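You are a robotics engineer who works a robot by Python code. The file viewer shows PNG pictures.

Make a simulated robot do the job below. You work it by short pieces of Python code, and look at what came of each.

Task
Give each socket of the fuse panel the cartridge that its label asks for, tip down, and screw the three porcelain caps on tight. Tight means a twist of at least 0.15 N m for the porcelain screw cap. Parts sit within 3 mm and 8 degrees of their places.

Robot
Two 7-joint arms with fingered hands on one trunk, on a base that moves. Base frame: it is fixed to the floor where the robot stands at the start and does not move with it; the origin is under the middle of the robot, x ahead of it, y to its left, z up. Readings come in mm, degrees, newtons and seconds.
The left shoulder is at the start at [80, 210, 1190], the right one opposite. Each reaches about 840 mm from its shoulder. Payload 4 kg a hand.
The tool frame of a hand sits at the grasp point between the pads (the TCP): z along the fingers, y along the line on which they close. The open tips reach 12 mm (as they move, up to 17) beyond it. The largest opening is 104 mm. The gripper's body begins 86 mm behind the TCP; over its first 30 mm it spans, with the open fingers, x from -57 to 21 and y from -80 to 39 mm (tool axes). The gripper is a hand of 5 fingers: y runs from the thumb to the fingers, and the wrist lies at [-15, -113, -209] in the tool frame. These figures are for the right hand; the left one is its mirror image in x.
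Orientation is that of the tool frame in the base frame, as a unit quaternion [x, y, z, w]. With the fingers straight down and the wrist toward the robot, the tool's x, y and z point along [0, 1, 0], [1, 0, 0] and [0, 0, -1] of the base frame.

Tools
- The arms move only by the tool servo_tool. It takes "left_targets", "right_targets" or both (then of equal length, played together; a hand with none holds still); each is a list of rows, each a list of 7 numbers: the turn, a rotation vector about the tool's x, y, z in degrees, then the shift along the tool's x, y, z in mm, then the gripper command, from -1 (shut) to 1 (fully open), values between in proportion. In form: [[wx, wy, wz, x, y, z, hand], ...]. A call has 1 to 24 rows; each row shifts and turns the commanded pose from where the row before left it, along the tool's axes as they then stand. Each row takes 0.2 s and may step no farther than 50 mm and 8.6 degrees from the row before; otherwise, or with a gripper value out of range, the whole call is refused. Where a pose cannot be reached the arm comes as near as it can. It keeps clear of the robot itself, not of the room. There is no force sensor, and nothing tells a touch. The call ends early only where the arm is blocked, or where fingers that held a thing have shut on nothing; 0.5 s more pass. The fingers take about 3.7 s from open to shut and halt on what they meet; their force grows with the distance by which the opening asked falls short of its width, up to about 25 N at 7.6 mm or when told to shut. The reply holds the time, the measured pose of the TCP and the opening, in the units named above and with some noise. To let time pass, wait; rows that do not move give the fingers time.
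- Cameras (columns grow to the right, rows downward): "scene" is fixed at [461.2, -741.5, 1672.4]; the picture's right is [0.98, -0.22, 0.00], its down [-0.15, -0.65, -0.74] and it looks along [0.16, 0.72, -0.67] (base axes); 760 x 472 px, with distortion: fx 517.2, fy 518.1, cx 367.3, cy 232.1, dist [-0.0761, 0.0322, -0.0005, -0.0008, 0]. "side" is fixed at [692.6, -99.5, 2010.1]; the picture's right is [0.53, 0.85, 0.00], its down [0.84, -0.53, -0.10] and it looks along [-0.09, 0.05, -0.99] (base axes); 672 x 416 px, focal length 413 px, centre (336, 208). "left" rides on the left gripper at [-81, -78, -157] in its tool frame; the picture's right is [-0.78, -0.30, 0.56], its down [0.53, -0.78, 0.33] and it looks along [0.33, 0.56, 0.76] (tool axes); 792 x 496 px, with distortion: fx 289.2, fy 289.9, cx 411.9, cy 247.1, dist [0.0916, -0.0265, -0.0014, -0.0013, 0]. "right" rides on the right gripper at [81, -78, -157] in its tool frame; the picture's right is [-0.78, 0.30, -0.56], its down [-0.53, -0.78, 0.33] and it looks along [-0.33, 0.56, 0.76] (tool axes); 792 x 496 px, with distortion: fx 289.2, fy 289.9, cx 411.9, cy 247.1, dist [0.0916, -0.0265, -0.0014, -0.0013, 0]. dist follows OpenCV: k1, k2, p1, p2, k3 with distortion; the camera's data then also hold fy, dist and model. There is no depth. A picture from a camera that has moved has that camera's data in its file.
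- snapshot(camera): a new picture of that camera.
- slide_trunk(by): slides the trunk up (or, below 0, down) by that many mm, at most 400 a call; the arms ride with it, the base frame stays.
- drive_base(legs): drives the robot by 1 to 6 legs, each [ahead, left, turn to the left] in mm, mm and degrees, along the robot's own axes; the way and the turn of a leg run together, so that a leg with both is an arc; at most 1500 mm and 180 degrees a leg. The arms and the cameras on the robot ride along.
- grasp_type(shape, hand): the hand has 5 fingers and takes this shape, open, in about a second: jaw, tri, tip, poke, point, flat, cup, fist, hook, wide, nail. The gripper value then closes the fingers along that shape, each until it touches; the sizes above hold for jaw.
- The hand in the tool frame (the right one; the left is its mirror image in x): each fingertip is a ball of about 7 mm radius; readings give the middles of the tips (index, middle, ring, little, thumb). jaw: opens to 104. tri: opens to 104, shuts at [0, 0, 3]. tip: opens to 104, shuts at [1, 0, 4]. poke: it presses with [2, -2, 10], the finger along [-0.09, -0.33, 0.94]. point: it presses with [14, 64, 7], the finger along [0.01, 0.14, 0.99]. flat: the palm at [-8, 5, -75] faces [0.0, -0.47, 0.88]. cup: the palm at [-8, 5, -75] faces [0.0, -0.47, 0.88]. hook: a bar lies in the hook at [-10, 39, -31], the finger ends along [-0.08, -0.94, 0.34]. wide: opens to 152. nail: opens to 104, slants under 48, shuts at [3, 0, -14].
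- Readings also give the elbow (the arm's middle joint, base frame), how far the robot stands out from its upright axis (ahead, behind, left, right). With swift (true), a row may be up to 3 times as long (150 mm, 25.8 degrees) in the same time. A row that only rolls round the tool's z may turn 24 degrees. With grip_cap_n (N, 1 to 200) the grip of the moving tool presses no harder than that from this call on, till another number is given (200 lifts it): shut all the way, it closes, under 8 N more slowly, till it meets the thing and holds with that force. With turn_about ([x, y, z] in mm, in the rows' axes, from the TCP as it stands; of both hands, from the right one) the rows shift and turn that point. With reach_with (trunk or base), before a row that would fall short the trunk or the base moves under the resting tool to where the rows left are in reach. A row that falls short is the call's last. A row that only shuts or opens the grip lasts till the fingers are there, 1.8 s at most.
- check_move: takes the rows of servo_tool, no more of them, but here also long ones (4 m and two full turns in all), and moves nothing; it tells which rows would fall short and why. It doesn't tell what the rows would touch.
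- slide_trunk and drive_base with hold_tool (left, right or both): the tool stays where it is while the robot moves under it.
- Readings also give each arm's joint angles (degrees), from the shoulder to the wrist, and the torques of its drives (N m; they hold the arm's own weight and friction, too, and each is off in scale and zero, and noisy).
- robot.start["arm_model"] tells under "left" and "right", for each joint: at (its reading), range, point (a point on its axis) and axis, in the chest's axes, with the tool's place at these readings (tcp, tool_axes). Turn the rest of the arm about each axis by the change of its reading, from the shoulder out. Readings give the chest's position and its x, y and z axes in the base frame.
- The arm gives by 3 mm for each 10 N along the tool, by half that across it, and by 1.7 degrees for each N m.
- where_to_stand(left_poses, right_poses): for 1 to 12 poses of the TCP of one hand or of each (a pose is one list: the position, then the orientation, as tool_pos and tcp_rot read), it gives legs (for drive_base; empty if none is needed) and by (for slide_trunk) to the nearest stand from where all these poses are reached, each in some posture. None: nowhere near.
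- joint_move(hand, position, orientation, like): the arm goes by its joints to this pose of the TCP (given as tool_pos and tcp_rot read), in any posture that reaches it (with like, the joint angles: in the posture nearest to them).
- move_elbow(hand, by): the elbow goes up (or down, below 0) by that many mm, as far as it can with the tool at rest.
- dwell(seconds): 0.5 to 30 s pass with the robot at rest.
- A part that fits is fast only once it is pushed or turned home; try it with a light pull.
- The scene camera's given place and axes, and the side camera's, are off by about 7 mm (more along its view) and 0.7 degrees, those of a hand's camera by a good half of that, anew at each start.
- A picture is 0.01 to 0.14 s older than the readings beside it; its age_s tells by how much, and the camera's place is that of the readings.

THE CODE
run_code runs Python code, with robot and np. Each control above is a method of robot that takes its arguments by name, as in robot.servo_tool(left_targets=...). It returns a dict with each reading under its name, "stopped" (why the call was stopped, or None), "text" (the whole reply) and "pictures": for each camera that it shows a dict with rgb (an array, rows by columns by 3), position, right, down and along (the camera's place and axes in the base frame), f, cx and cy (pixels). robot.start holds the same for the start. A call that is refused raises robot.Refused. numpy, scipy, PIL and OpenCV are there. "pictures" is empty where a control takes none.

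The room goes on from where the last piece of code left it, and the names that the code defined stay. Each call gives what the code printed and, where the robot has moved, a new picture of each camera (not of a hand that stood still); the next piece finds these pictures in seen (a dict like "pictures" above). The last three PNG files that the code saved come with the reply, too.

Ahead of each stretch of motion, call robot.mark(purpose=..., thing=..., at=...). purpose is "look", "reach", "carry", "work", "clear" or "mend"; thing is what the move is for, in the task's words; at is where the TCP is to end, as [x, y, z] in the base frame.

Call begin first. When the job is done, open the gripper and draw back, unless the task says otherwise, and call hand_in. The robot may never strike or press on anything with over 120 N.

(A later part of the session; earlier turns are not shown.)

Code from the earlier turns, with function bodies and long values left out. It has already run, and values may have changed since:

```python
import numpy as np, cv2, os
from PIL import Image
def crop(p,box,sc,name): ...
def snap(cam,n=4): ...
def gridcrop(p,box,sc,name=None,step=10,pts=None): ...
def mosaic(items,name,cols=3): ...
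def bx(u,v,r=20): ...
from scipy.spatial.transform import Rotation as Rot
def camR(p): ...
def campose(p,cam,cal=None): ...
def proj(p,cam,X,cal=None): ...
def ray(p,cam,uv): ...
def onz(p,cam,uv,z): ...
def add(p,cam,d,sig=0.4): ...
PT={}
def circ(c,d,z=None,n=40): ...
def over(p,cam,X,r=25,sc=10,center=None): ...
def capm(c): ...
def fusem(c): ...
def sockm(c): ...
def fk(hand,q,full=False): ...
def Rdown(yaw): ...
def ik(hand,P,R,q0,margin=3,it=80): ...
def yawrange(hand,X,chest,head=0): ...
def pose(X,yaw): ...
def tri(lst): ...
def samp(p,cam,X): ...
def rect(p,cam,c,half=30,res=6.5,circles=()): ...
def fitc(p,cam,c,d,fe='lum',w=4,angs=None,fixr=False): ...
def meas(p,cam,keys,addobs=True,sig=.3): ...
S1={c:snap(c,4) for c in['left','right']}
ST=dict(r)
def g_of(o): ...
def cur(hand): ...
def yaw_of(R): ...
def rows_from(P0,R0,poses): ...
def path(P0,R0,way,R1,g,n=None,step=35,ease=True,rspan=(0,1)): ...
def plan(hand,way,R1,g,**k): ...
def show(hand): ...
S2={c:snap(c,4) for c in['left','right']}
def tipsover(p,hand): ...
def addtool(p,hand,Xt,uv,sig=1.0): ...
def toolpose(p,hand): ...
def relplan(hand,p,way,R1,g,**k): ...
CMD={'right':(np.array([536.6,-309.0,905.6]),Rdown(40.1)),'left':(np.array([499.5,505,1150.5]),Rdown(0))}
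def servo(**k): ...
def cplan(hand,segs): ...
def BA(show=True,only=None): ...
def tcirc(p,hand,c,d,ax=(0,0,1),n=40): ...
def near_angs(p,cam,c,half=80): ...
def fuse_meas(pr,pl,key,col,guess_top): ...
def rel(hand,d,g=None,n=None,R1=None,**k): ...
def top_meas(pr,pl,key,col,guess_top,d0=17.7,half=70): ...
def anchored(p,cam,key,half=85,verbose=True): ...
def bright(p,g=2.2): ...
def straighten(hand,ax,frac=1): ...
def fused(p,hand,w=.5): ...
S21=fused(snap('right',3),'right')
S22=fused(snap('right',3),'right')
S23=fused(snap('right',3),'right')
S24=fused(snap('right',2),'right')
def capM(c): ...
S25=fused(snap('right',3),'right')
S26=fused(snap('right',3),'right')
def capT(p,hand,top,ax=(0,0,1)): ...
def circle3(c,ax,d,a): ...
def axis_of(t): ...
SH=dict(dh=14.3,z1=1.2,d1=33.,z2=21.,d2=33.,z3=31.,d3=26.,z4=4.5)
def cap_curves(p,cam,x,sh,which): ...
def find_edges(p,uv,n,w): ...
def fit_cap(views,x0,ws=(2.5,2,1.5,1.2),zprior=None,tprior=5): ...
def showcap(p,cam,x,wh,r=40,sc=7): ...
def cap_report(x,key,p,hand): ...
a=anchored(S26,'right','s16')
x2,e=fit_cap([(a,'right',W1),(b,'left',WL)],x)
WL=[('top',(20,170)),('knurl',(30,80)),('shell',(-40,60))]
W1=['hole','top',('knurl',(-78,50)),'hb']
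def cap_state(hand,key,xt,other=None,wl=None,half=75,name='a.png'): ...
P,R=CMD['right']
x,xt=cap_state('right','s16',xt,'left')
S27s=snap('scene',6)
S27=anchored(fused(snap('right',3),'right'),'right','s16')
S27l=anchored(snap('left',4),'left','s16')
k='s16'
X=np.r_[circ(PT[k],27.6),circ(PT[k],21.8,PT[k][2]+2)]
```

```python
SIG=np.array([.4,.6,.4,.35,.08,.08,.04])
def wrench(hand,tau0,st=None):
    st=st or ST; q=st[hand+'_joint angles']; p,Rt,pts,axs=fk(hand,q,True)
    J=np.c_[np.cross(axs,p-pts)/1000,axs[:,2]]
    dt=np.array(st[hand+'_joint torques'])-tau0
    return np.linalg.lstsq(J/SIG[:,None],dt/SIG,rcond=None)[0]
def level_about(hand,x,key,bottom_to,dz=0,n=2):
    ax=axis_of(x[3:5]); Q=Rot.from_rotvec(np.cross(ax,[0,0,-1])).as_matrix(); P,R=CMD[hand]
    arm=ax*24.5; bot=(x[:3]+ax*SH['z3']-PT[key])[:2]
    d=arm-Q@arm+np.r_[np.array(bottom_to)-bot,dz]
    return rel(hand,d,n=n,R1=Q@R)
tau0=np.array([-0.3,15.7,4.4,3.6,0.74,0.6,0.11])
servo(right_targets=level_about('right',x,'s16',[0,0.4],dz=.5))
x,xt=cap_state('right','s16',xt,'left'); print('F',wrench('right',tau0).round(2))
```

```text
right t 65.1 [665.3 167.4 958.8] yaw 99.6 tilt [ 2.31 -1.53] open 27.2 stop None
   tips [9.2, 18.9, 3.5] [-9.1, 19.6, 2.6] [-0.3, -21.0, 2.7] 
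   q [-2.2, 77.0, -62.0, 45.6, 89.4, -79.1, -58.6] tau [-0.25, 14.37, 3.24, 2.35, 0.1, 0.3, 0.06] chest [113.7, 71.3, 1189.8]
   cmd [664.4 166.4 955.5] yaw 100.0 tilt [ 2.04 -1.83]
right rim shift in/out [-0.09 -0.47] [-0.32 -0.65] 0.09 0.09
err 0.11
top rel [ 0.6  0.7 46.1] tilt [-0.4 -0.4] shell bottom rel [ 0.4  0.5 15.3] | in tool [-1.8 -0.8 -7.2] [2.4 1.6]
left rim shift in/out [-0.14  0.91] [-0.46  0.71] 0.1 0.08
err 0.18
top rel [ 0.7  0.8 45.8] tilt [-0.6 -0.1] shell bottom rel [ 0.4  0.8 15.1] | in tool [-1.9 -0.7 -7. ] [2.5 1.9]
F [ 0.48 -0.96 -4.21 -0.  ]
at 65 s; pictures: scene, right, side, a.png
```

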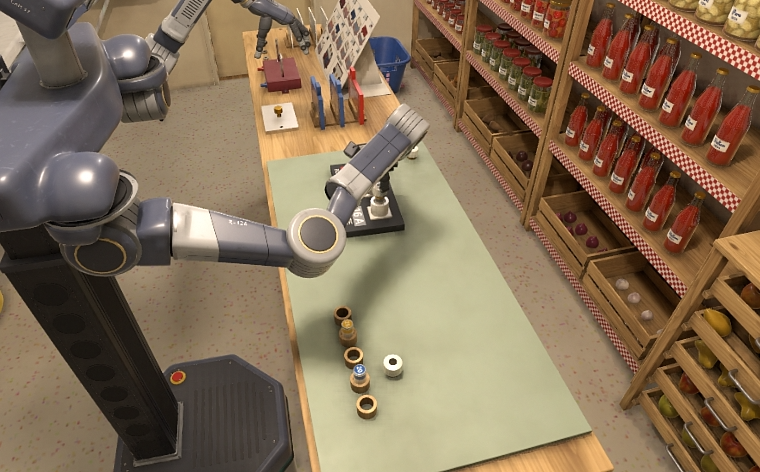

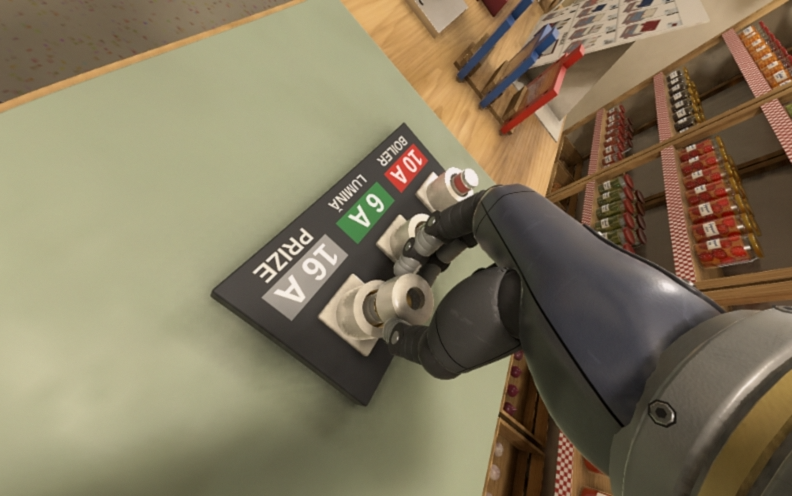

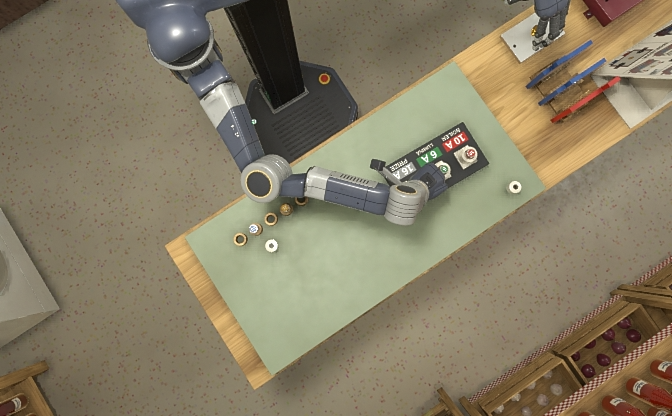

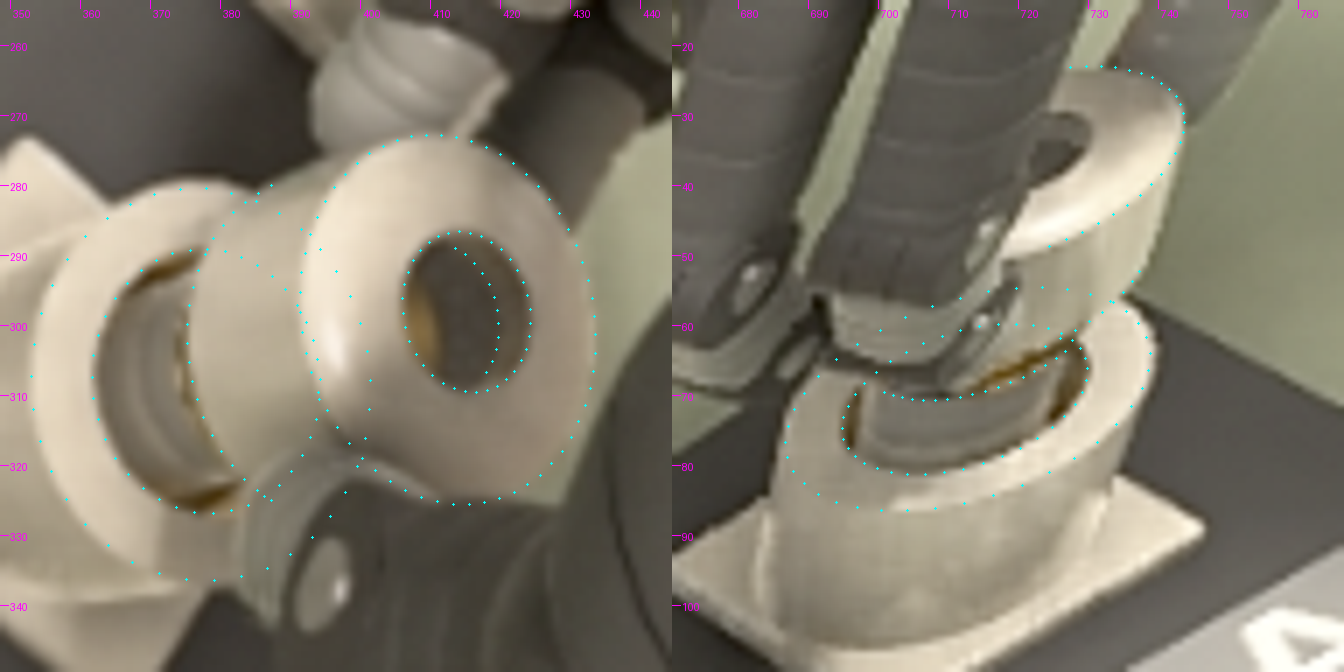

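```python
def turn_rows(hand,ang,dz,xt,g=-1,n=None,shift=(0,0)):
    P0,R0=CMD[hand]; c=P0+R0@(xt[0]+xt[1]*12); n=n or int(np.ceil(abs(ang)/8.4)); poses=[]
    for i in range(1,n+1):
        Q=Rot.from_euler('z',ang*i/n,degrees=True).as_matrix()
        poses.append((c+Q@(P0-c)+np.r_[shift,dz]*i/n,Q@R0,g))
    return rows_from(P0,R0,poses)
robot.mark(purpose='carry',thing='porcelain cap',at=[666,167,940])
servo(right_targets=turn_rows('right',5,-5,xt,n=2,shift=(-.2,-.3)))
x,xt=cap_state('right','s16',xt,'left'); print('F',wrench('right',tau0).round(2))
```

```text
right t 66.0 [664.5 167.6 958.7] yaw 104.6 tilt [ 2.35 -1.2 ] open 27.5 stop None
   tips [9.2, 18.9, 3.5] [-9.1, 19.6, 2.6] [0.7, -21.7, 2.3] 
   q [-3.8, 77.5, -61.1, 41.9, 90.9, -81.5, -65.2] tau [0.72, 11.45, 0.95, 0.82, -0.95, -0.3, -0.08] chest [112.2, 70.5, 1190.1]
   cmd [664.2 165.9 950.5] yaw 105.0 tilt [ 2.2  -1.65]
right rim shift in/out [-0.15 -0.12] [-0.3  -0.43] 0.09 0.08
err 0.18
top rel [-0.8 -0.1 45.6] tilt [-0.5  1.8] shell bottom rel [-1.   0.9 14.9] | in tool [-1.5 -1.2 -7.6] [2.  3.6]
left rim shift in/out [-1.41  0.78] [-1.77  0.47] 0.1 0.08
err 0.14
top rel [-0.6  0.2 45. ] tilt [-0.5  2. ] shell bottom rel [-0.9  1.3 14.3] | in tool [-1.8 -0.9 -7.1] [2.  3.8]
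F [  0.66  -3.3  -10.83   0.1 ]
at 66 s; pictures: scene, right, side, a.png
```

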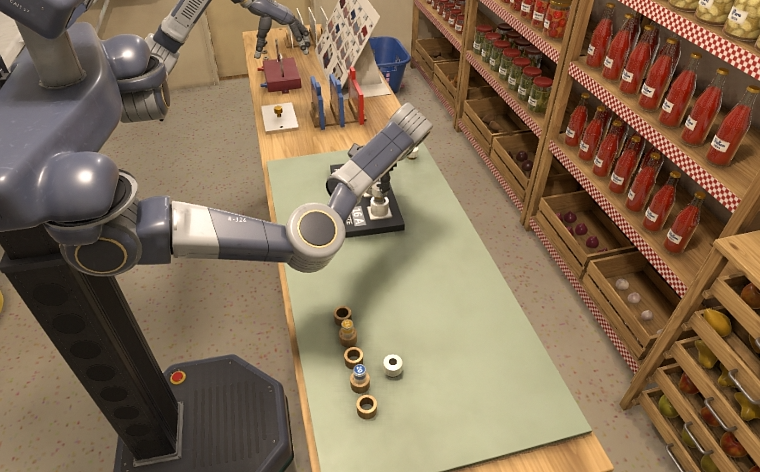

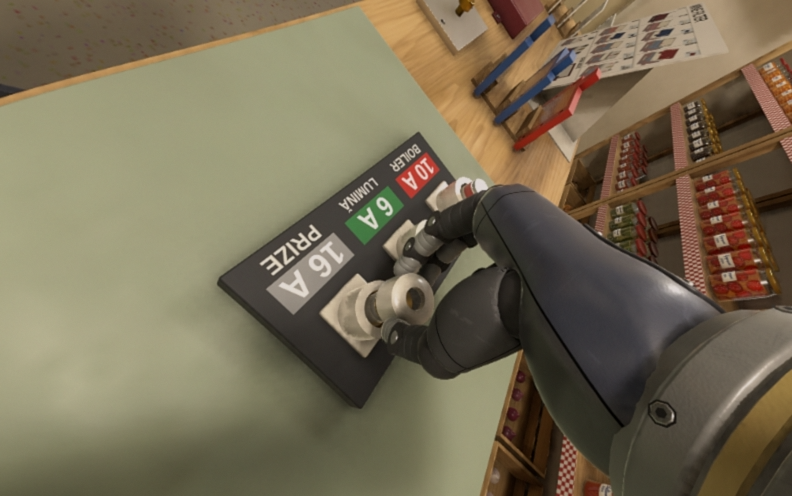

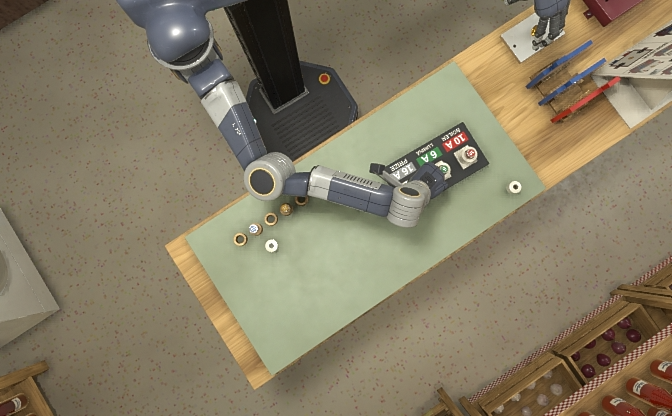

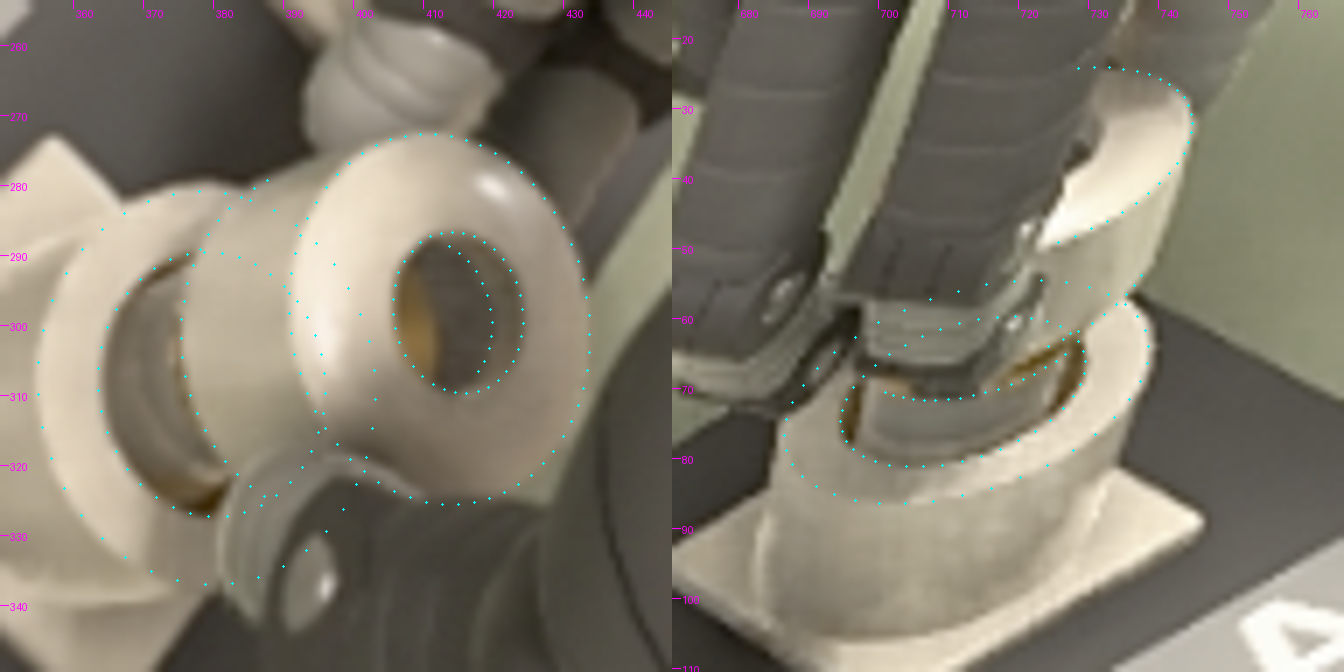

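```python
from PIL import ImageDraw
def bill(p,cam,c,zr=(-15,35),half=24,res=14,g=1.6,marks=(-11,0,11)):
    t=campose(p,cam)[1]; v=(c-t)[:2]; v/=np.linalg.norm(v); u=np.array([v[1],-v[0],0])
    s=(np.arange(int(2*half*res))+.5)/res-half; z=zr[1]-(np.arange(int((zr[1]-zr[0])*res))+.5)/res
    X=c+s[None,:,None]*u+z[:,None,None]*np.array([0,0,1.])
    uv=(proj(p,cam,X.reshape(-1,3))-.5).reshape(len(z),len(s),2).astype(np.float32)
    im=Image.fromarray(cv2.remap(bright(p,g)['rgb'],uv[...,0],uv[...,1],cv2.INTER_CUBIC)); d=ImageDraw.Draw(im)
    for m in marks:
        for yy in range(0,im.height,14): d.point(((m+half)*res,yy),fill=(0,255,255)); d.point(((m+half)*res,yy+1),fill=(0,255,255))
    for zz in range(zr[0],zr[1],5): d.text((0,(zr[1]-zz)*res-5),'- %d'%zz,fill=(255,0,255))
    d.text((60,2),'right = '+str(u.round(2)),fill=(255,0,255))
    return im
S28=anchored(fused(snap('right',6),'right'),'right','s16'); S28l=anchored(snap('left',8),'left','s16')
mosaic([bill(S28,'right',PT['s16']),bill(S28l,'left',PT['s16']),bill(anchored(S26,'right','s16'),'right',PT['s16']),bill(anchored(S21,'right','s10'),'right',PT['s10'])],'a.png',2)
x22,_=fit_cap([(S22,'right',['hole','top','knurl'])],np.r_[PT['cB2'],0,0],zprior=1); print(x22)
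c=x22[:3]; X=np.r_[circ(c,23,c[2]-30.7,80),circ(c,23,c[2]-21.6,80)]
x23,_=fit_cap([(S23,'right',['hole','top','knurl'])],np.r_[818.1,-256,894.1,0,0],zprior=1); c=x23[:3]; X3=np.r_[circ(c,23,c[2]-30.7,80),circ(c,23,c[2]-21.6,80)]
mosaic([over(bright(S22,2),'right',X,28,12),over(bright(S23,2),'right',X3,28,12)],'b.png',2)
```

```text
right rim shift in/out [-0.18 -0.08] [-0.37 -0.41] 0.1 0.08
left rim shift in/out [-1.45  0.72] [-1.75  0.42] 0.1 0.07
right rim shift in/out [-0.53 -1.44] [-0.59 -1.72] 0.09 0.09
right rim shift in/out [-1.21 -1.04] [-1.53 -1.29] 0.0 0.1
[ 819.55590215 -259.24961589  895.82112923   -1.70257823    1.82671312]
at 66 s; pictures: a.png, b.png
```

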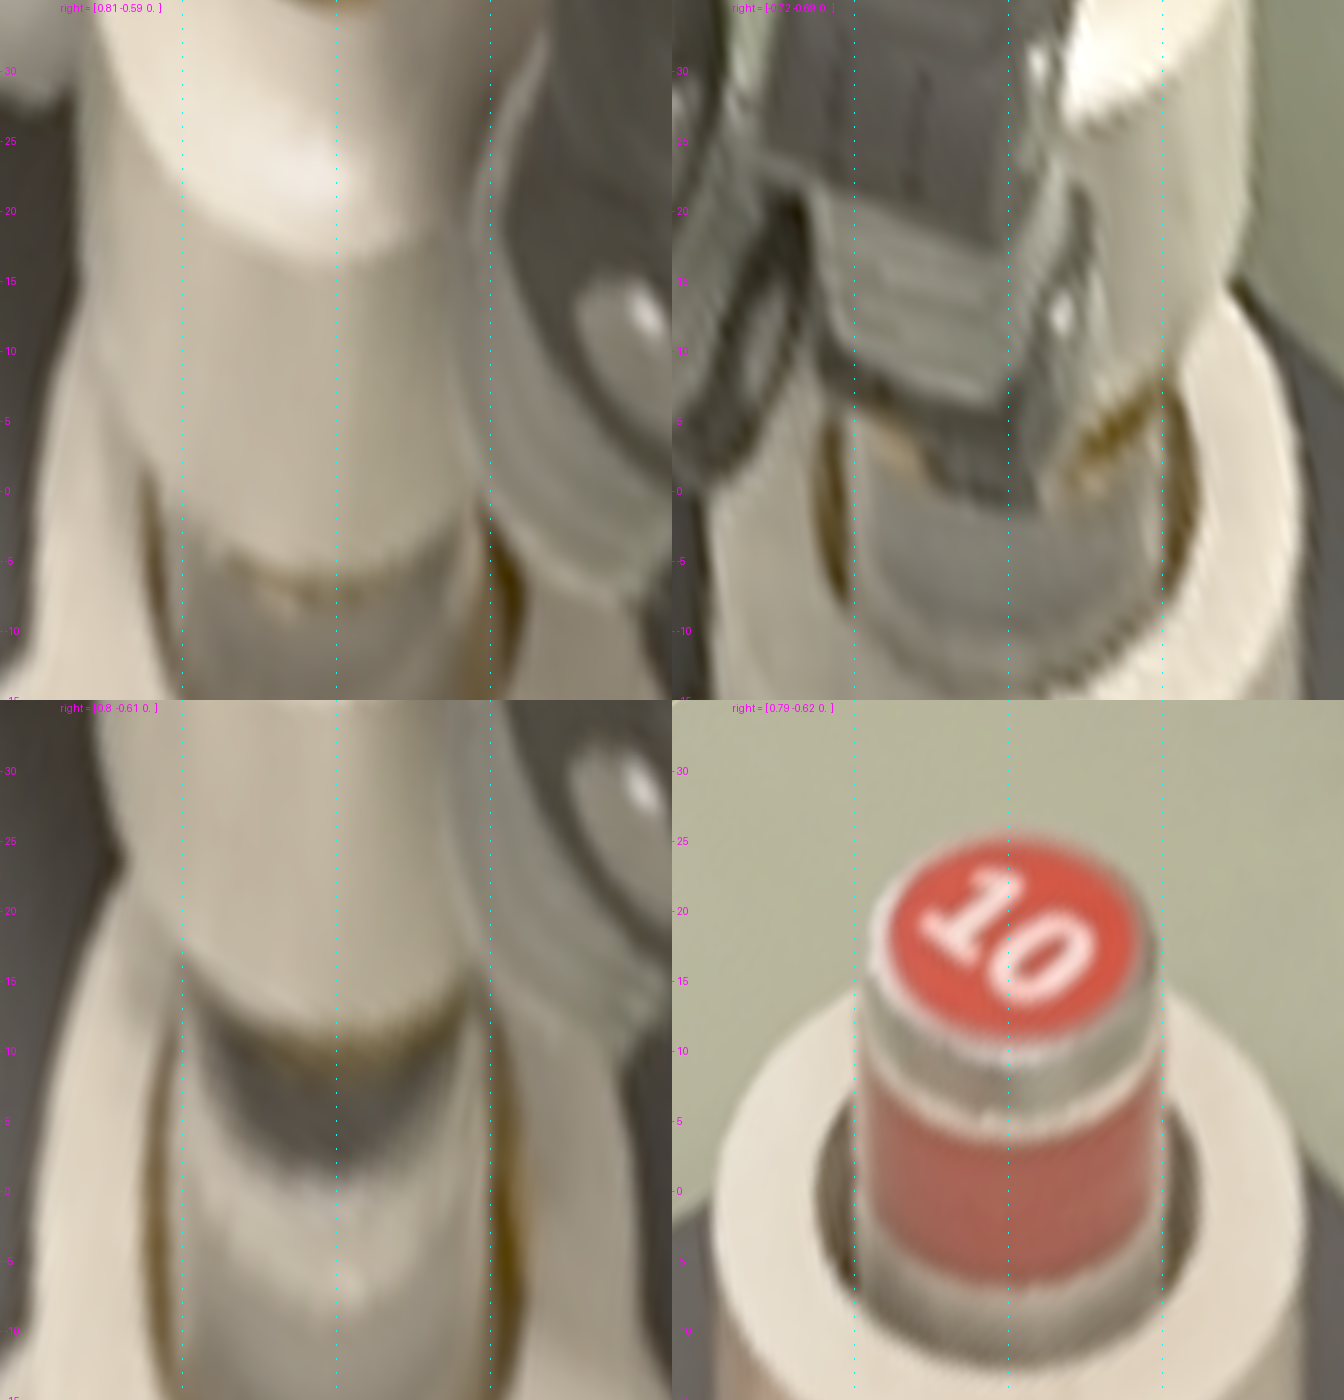

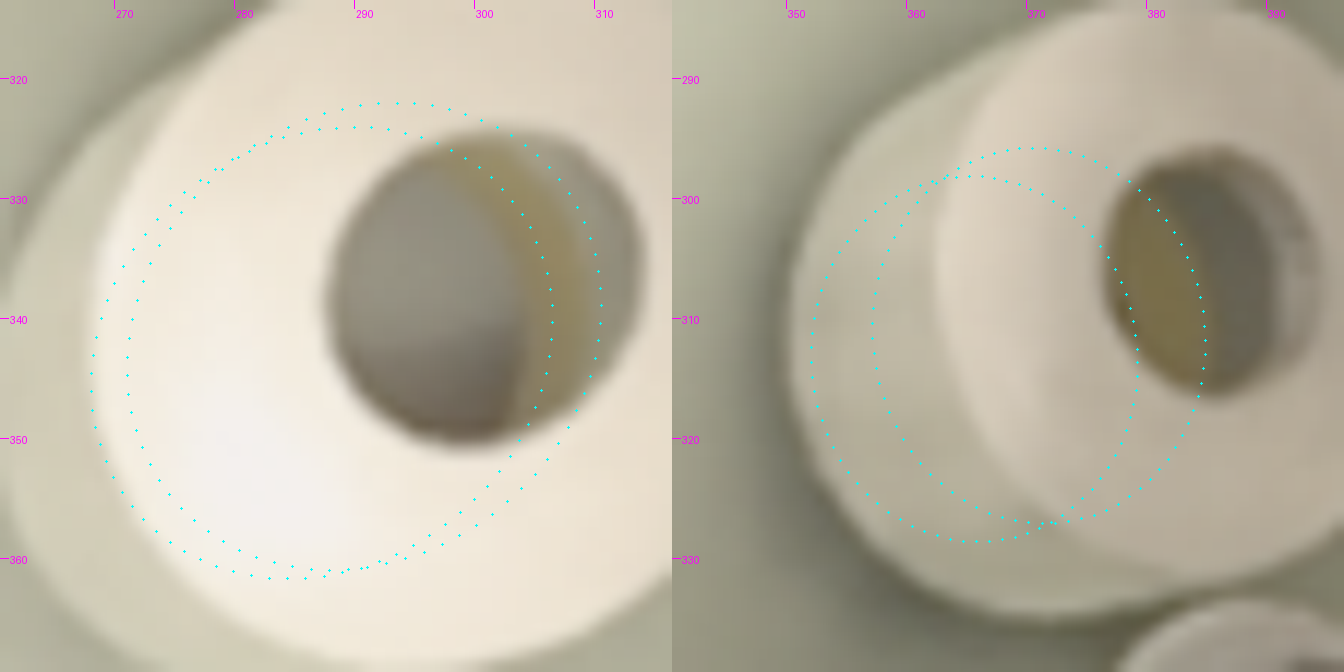

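```python
def cap_pose_cmd(hand,x,key,tilt,bottom,dz):
    ax=axis_of(x[3:5]); a2=axis_of(tilt); Q=Rot.from_rotvec(np.cross(ax,a2)).as_matrix(); P,R=CMD[hand]
    arm=ax*24; bot=(x[:3]+ax*SH['z3']-PT[key])[:2]
    return P+arm-Q@arm+np.r_[np.array(bottom)-bot,dz],Q@R
robot.mark(purpose='mend',thing='porcelain cap',at=[666,167,955])
P1,R1=cap_pose_cmd('right',x,'s16',[3.2,0],[-1.3,1.5],4.3)
P2,R2=cap_pose_cmd('right',x,'s16',[3.2,0],[1.6,0.5],3.0)
servo(right_targets=cplan('right',[([P1],R1,-1,dict(n=2)),([P2],R2,-1,dict(n=3,ease=False))]))
x,xt=cap_state('right','s16',xt,'left'); print('F',wrench('right',tau0).round(2))
S28=anchored(fused(snap('right',4),'right'),'right','s16',verbose=False); S28l=anchored(snap('left',6),'left','s16',verbose=False)
mosaic([bill(S28,'right',PT['s16']),bill(S28l,'left',PT['s16'])],'b.png',2)
```

```text
right t 67.3 [666.  167.4 958.2] yaw 104.6 tilt [ 6.09 -3.36] open 27.1 stop None
   tips [9.2, 18.9, 3.5] [-9.1, 19.6, 2.6] [0.0, -23.0, 3.5] 
   q [-2.7, 78.5, -64.6, 45.9, 89.8, -79.6, -62.9] tau [0.46, 12.59, 2.24, 1.45, -0.41, 0.11, -0.02] chest [113.6, 70.6, 1189.3]
   cmd [665.1 166.  953.5] yaw 104.7 tilt [ 5.88 -3.64]
right rim shift in/out [0.33 0.21] [-0.    0.08] 0.07 0.08
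err 0.17
top rel [-0.1  0.1 45.8] tilt [ 1.5 -1.1] shell bottom rel [ 0.7 -0.6 15.1] | in tool [-2.  -1.1 -7.2] [3.8 3.2]
left rim shift in/out [-1.43  0.98] [-1.82  0.67] 0.08 0.06
err 0.19
top rel [-0.1  0.1 45.8] tilt [ 1.4 -1. ] shell bottom rel [ 0.7 -0.5 15.1] | in tool [-2.  -1.1 -7.2] [3.9 3.4]
F [ 1.39 -1.85 -7.84  0.04]
at 67 s; pictures: scene, right, side, a.png, b.png
```

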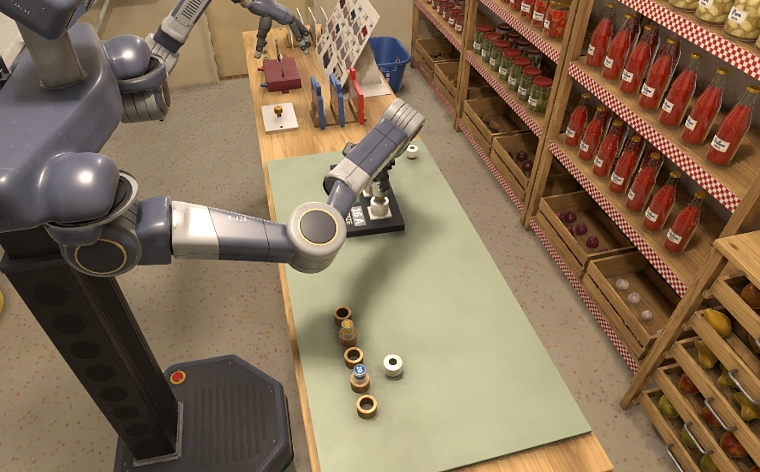

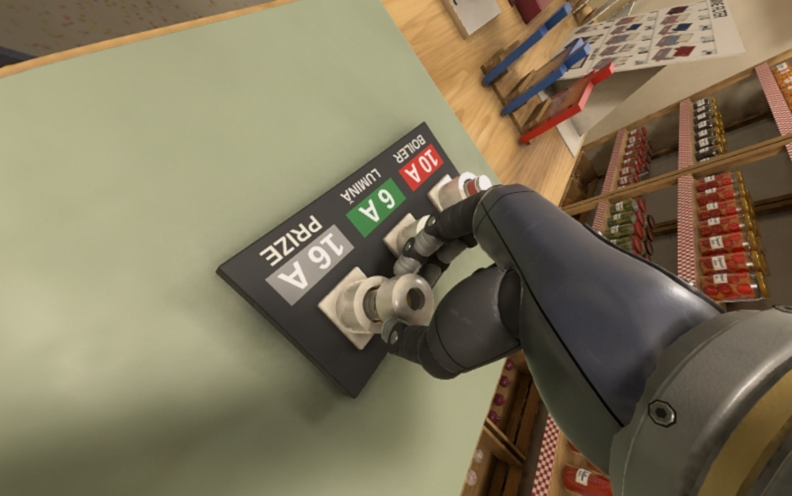

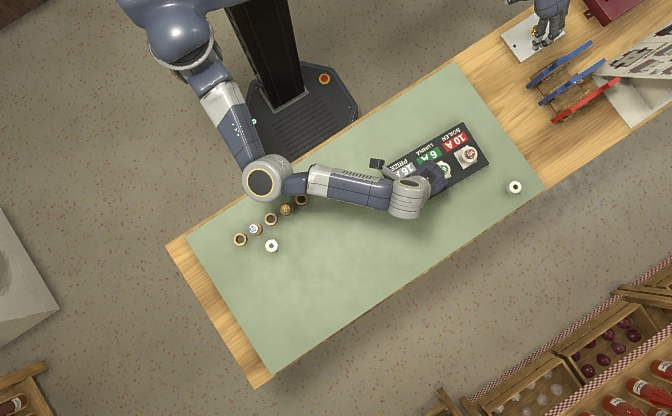

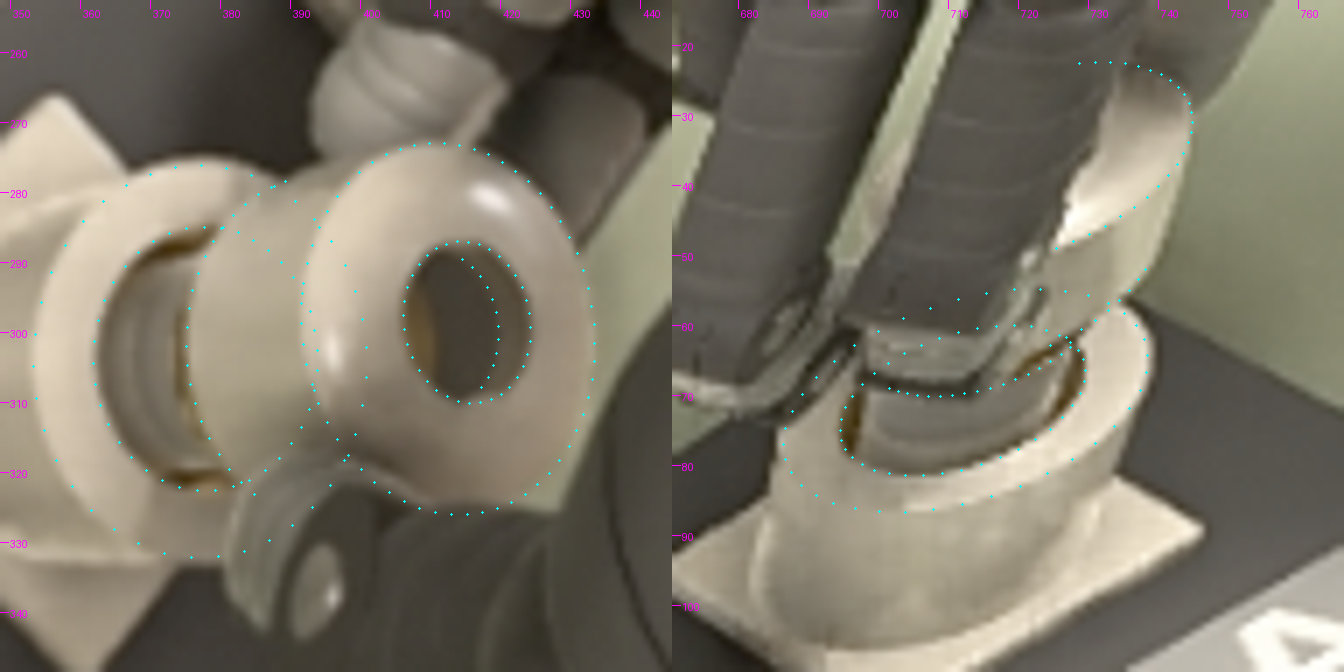

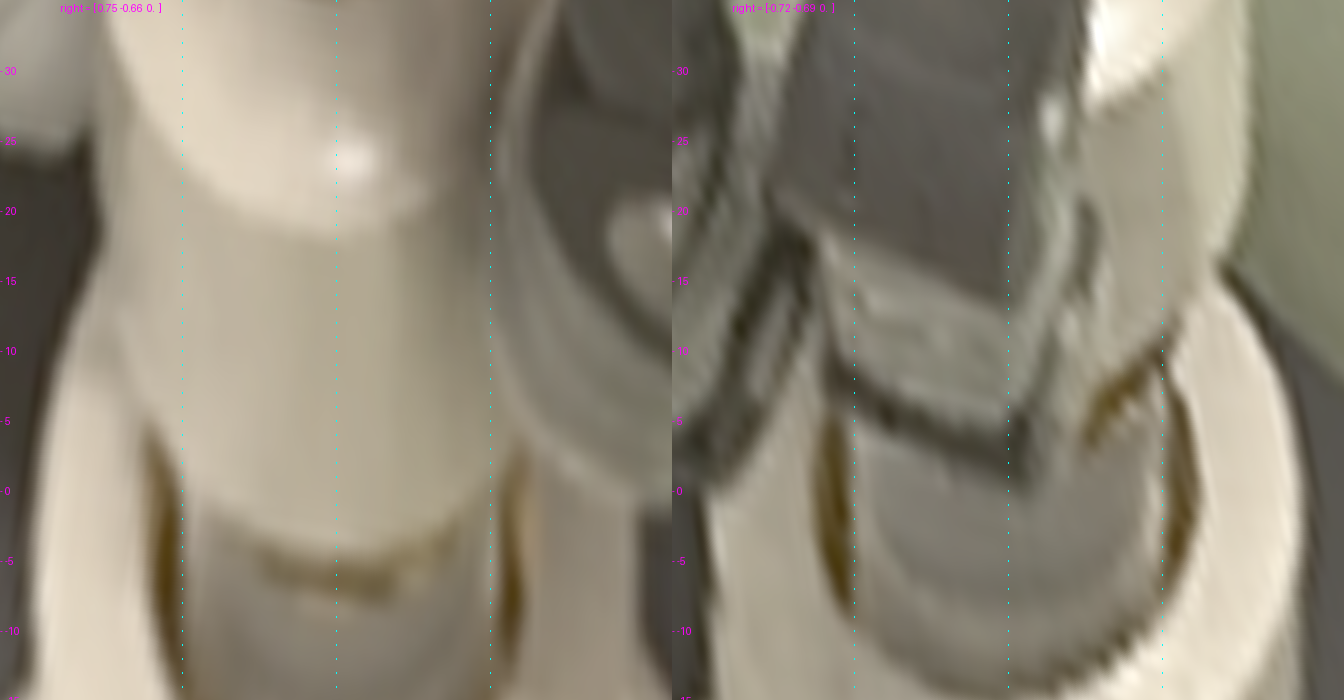

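```python
P1,R1=cap_pose_cmd('right',x,'s16',[-2.6,2.6],[0.2,0],1.5)
P2,R2=cap_pose_cmd('right',x,'s16',[-2.6,2.6],[-2.2,2.8],1.2)
servo(right_targets=cplan('right',[([P1],R1,-1,dict(n=2)),([P2],R2,-1,dict(n=3,ease=False))]))
def look28(key='s16'):
    global S28,S28l
    S28=anchored(fused(snap('right',4),'right'),'right',key,verbose=False); S28l=anchored(snap('left',6),'left',key,verbose=False)
    mosaic([bill(S28,'right',PT[key]),bill(S28l,'left',PT[key])],'b.png',2)
x,xt=cap_state('right','s16',xt,'left'); print('F',wrench('right',tau0).round(2)); look28()
```

```text
right t 68.5 [664.8 166.6 959.4] yaw 104.9 tilt [ 2.2  -0.06] open 26.7 stop None
   tips [8.9, 18.8, 4.4] [-8.3, 20.9, 4.0] [-0.4, -20.8, 2.7] 
   q [-3.3, 77.8, -62.0, 42.0, 92.8, -81.0, -65.7] tau [-0.33, 14.23, 3.04, 1.97, 0.06, 0.33, 0.06] chest [114.0, 70.5, 1189.3]
   cmd [663.8 167.7 954.6] yaw 104.9 tilt [ 1.95 -0.01]
right rim shift in/out [0.51 1.11] [0.28 0.84] 0.09 0.06
err 0.12
top rel [-0.1 -0.2 46.8] tilt [-0.3  0.7] shell bottom rel [-0.3  0.2 16. ] | in tool [-1.6 -0.4 -7.2] [2.2 1.4]
left rim shift in/out [-1.44  1.1 ] [-1.78  1.01] 0.09 0.08
err 0.16
top rel [ 0.2  0.5 45.7] tilt [-0.   0.8] shell bottom rel [ 0.2  1.  14.9] | in tool [-2.1  0.2 -6.1] [1.9 1.4]
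F [ 0.42 -0.83 -4.73 -0.  ]
at 69 s; pictures: scene, right, side, a.png, b.png
```

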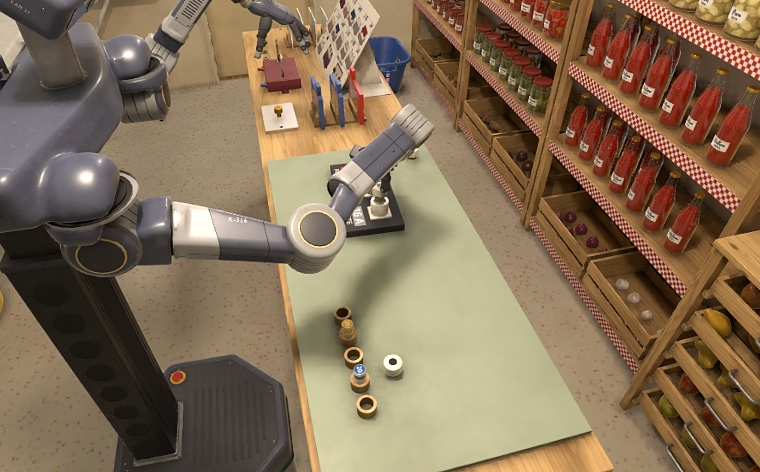

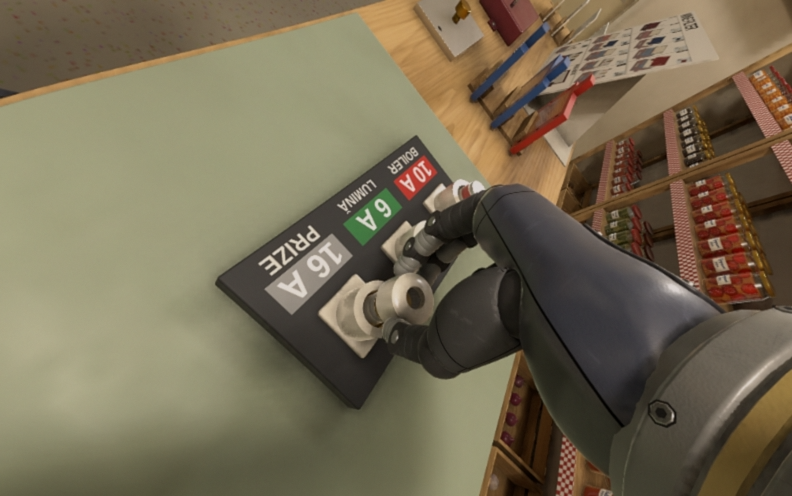

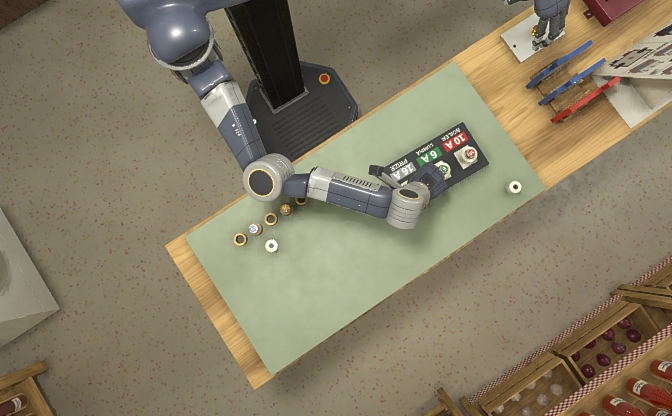

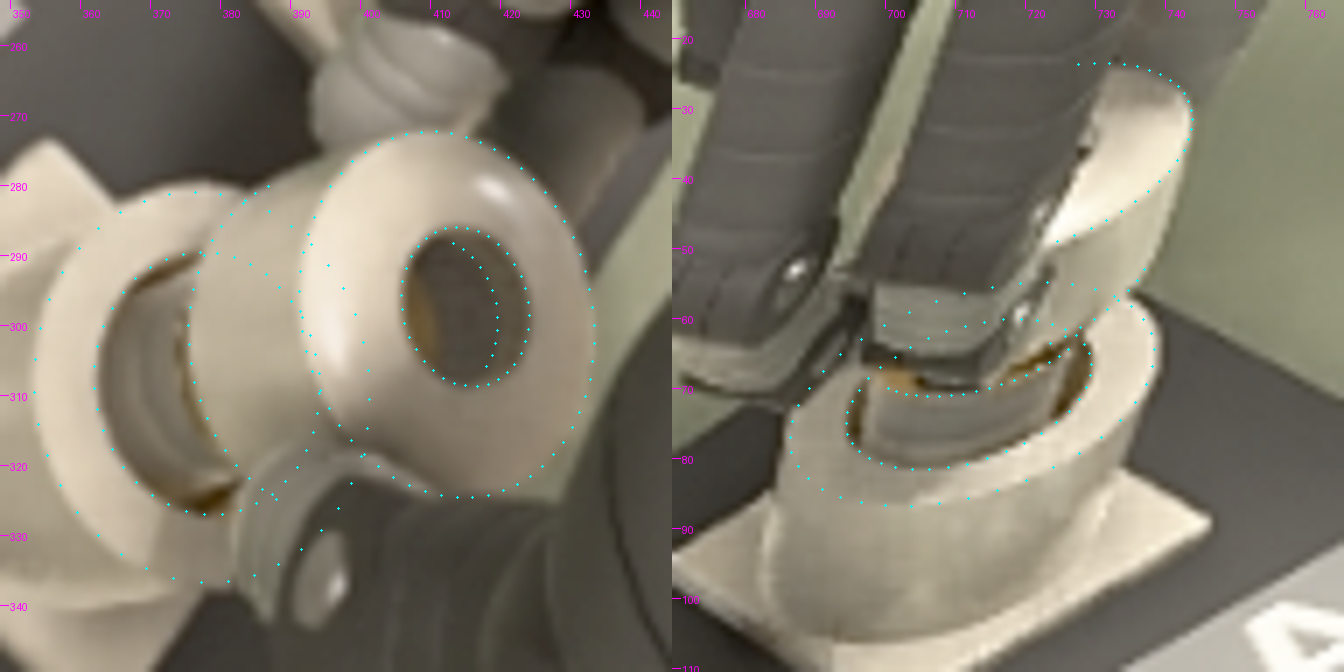

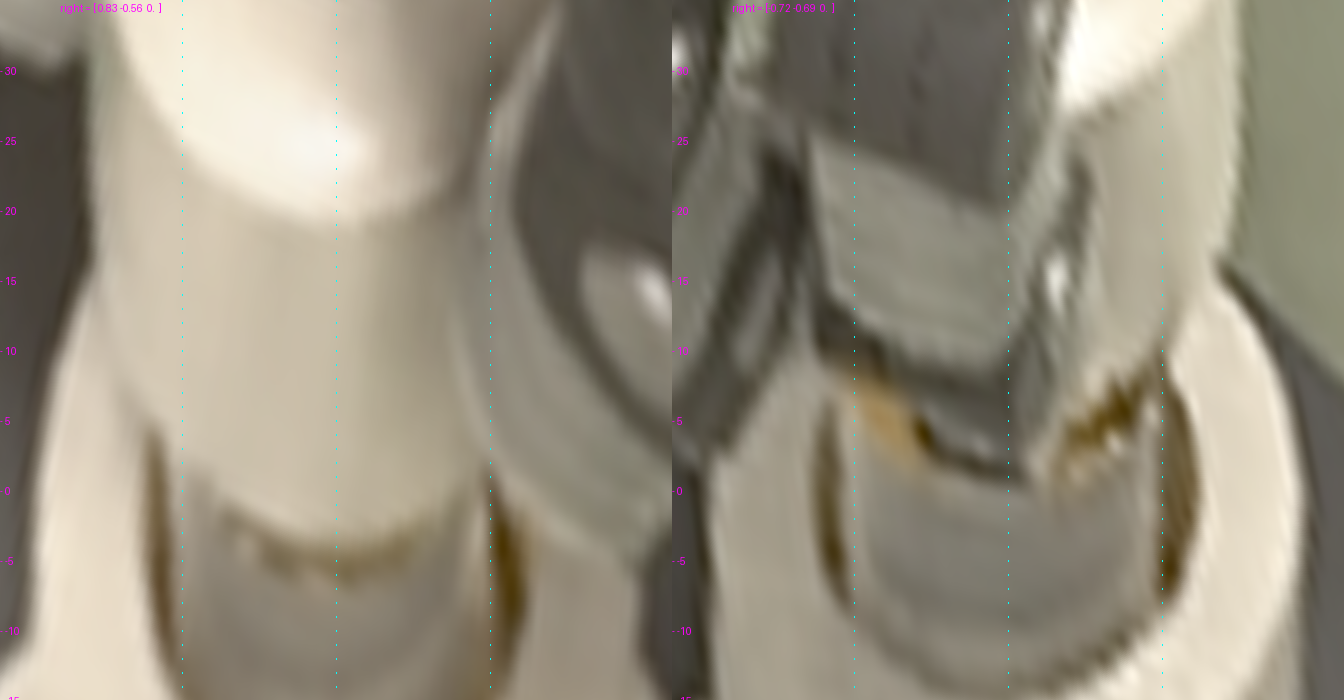

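```python
def inner_view(p,cam,x,name=''):
    c=x[:3]; t=campose(p,cam)[1]; ax=axis_of(x[3:5]); v=c-t; v/=np.linalg.norm(v); h=v-ax*(v@ax); ang=np.degrees(np.arcsin(np.linalg.norm(h))); h/=np.linalg.norm(h); l=np.cross(ax,h)
    res=22;half=9; s=(np.arange(2*half*res)+.5)/res-half
    X=c+s[None,:,None]*h+s[:,None,None]*l
    uv=(proj(p,cam,X.reshape(-1,3))-.5).reshape(len(s),len(s),2).astype(np.float32)
    A=cv2.remap(p['rgb'],uv[...,0],uv[...,1],cv2.INTER_CUBIC).astype(float)
    m=np.hypot(s[None],s[:,None])<5.5; A=np.clip(A*120/A[m].mean(),0,255).astype(np.uint8)
    im=Image.fromarray(A); d=ImageDraw.Draw(im)
    for k in range(-8,9,2): d.text(((k+half)*res-2,half*res),'|\n%d'%k,fill=(255,0,255))
    D=np.linalg.norm(c-t); d.text((2,2),'%s ang %.1f D %.0f'%(name,ang,D),fill=(255,0,0))
    return im
ims=[]
for nm,p,c in(('S22',S22,PT['cB2']),('S23',S23,np.array([818.1,-256,894.1])),('S24',S24,np.array([818.1,-256,894.1])),('S1 A',S1['right'],PT['cA']),('S2 A',S2['right'],PT['cA']),('S25',S25,np.array([818.1,-256.6,894.1]))):
    c=fitc(p,'right',c,14.3,'lum')[0]
    xx,e=fit_cap([(p,'right',['hole','top','knurl'])],np.r_[c,0,0],zprior=1,ws=(3,2.5,2,1.5,1.2,1.2)); print(nm,xx.round(1),e); ims.append(inner_view(p,'right',xx,nm))
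    if nm=='S22': x22=xx
xx,e=fit_cap([(S28,'right',W1)],x); ims.append(inner_view(S28,'right',xx,'now'))
ims.append(showcap(S22,'right',x22,['hole','top','knurl'],40,5))
mosaic(ims,'a.png',4)
```

```text
S22 [ 819.6 -259.2  895.8   -1.7    1.9] 0.10998748033065711
S23 [ 818.2 -256.   894.5   -0.1    0.1] 0.10360035852789615
S24 [ 818.5 -256.3  892.8   -0.2    0.3] 0.10239606888983306
S1 A [ 594.3 -242.7  894.     0.4   -0.1] 0.10101197954375268
S2 A [ 593.7 -243.7  894.1   -0.2   -0.2] 0.09625944021981464
S25 [ 817.2 -255.7  895.8   -0.5    0.5] 0.1332822677051546
at 69 s; pictures: a.png
```

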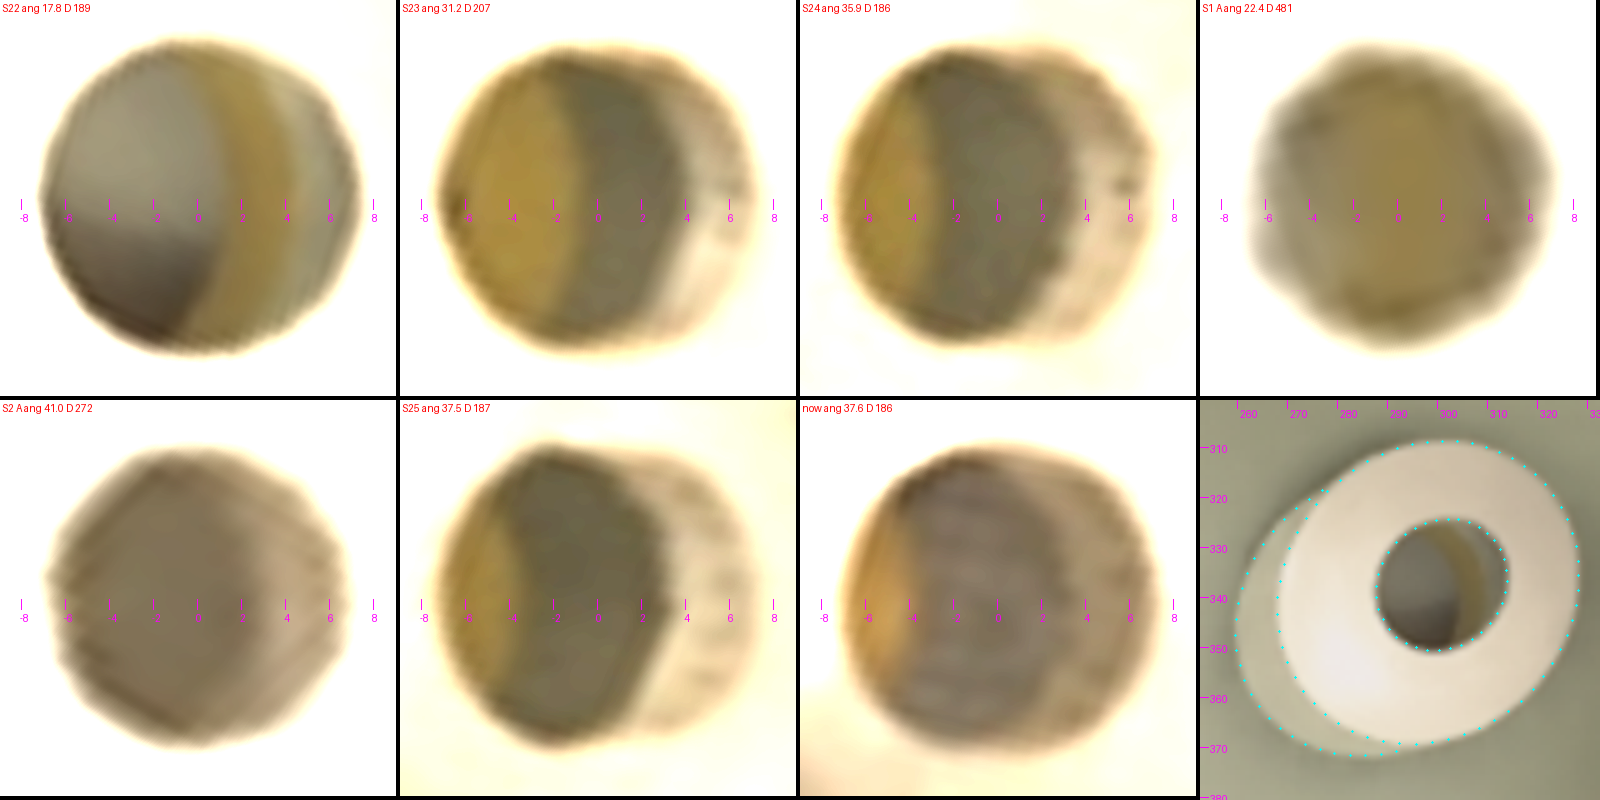

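```python
robot.mark(purpose='work',thing='porcelain cap',at=[666,167,940])
servo(right_targets=turn_rows('right',-42,-1.5,xt,n=6,shift=(0.4,-1.0)))
x,xt=cap_state('right','s16',xt,'left',wl=[('top',(-170,170)),('knurl',(-30,60)),('shell',(-40,60))]); print('F',wrench('right',tau0).round(2)); look28()
```

```text
right t 70.1 [665.8 168.4 957.1] yaw 62.7 tilt [ 1.95 -1.18] open 26.5 stop None
   tips [8.9, 18.8, 4.4] [-8.3, 20.9, 4.0] [-1.2, -21.1, 2.5] 
   q [6.4, 74.0, -70.1, 68.8, 69.0, -64.7, -6.5] tau [0.64, 11.14, 2.97, 1.8, -0.24, 0.14, 0.07] chest [113.8, 70.8, 1189.1]
   cmd [664.1 168.1 953.1] yaw 62.9 tilt [ 1.44 -1.32]
right rim shift in/out [-0.1  -0.49] [-0.48 -0.25] 0.08 0.09
err 0.21
top rel [ 1.2  0.8 44. ] tilt [0.6 1.7] shell bottom rel [ 1.6  1.7 13.3] | in tool [-2.4  0.2 -6.2] [2.5 1.9]
left rim shift in/out [-1.41  1.37] [-2.58  3.96] 0.09 0.16
err 0.28
top rel [ 0.7  0.6 44.8] tilt [0.5 1.8] shell bottom rel [ 1.   1.5 14.1] | in tool [-2.  -0.2 -7. ] [2.7 1.9]
F [ 3.94  0.35 -8.42 -0.14]
at 70 s; pictures: scene, right, side, a.png, b.png
```

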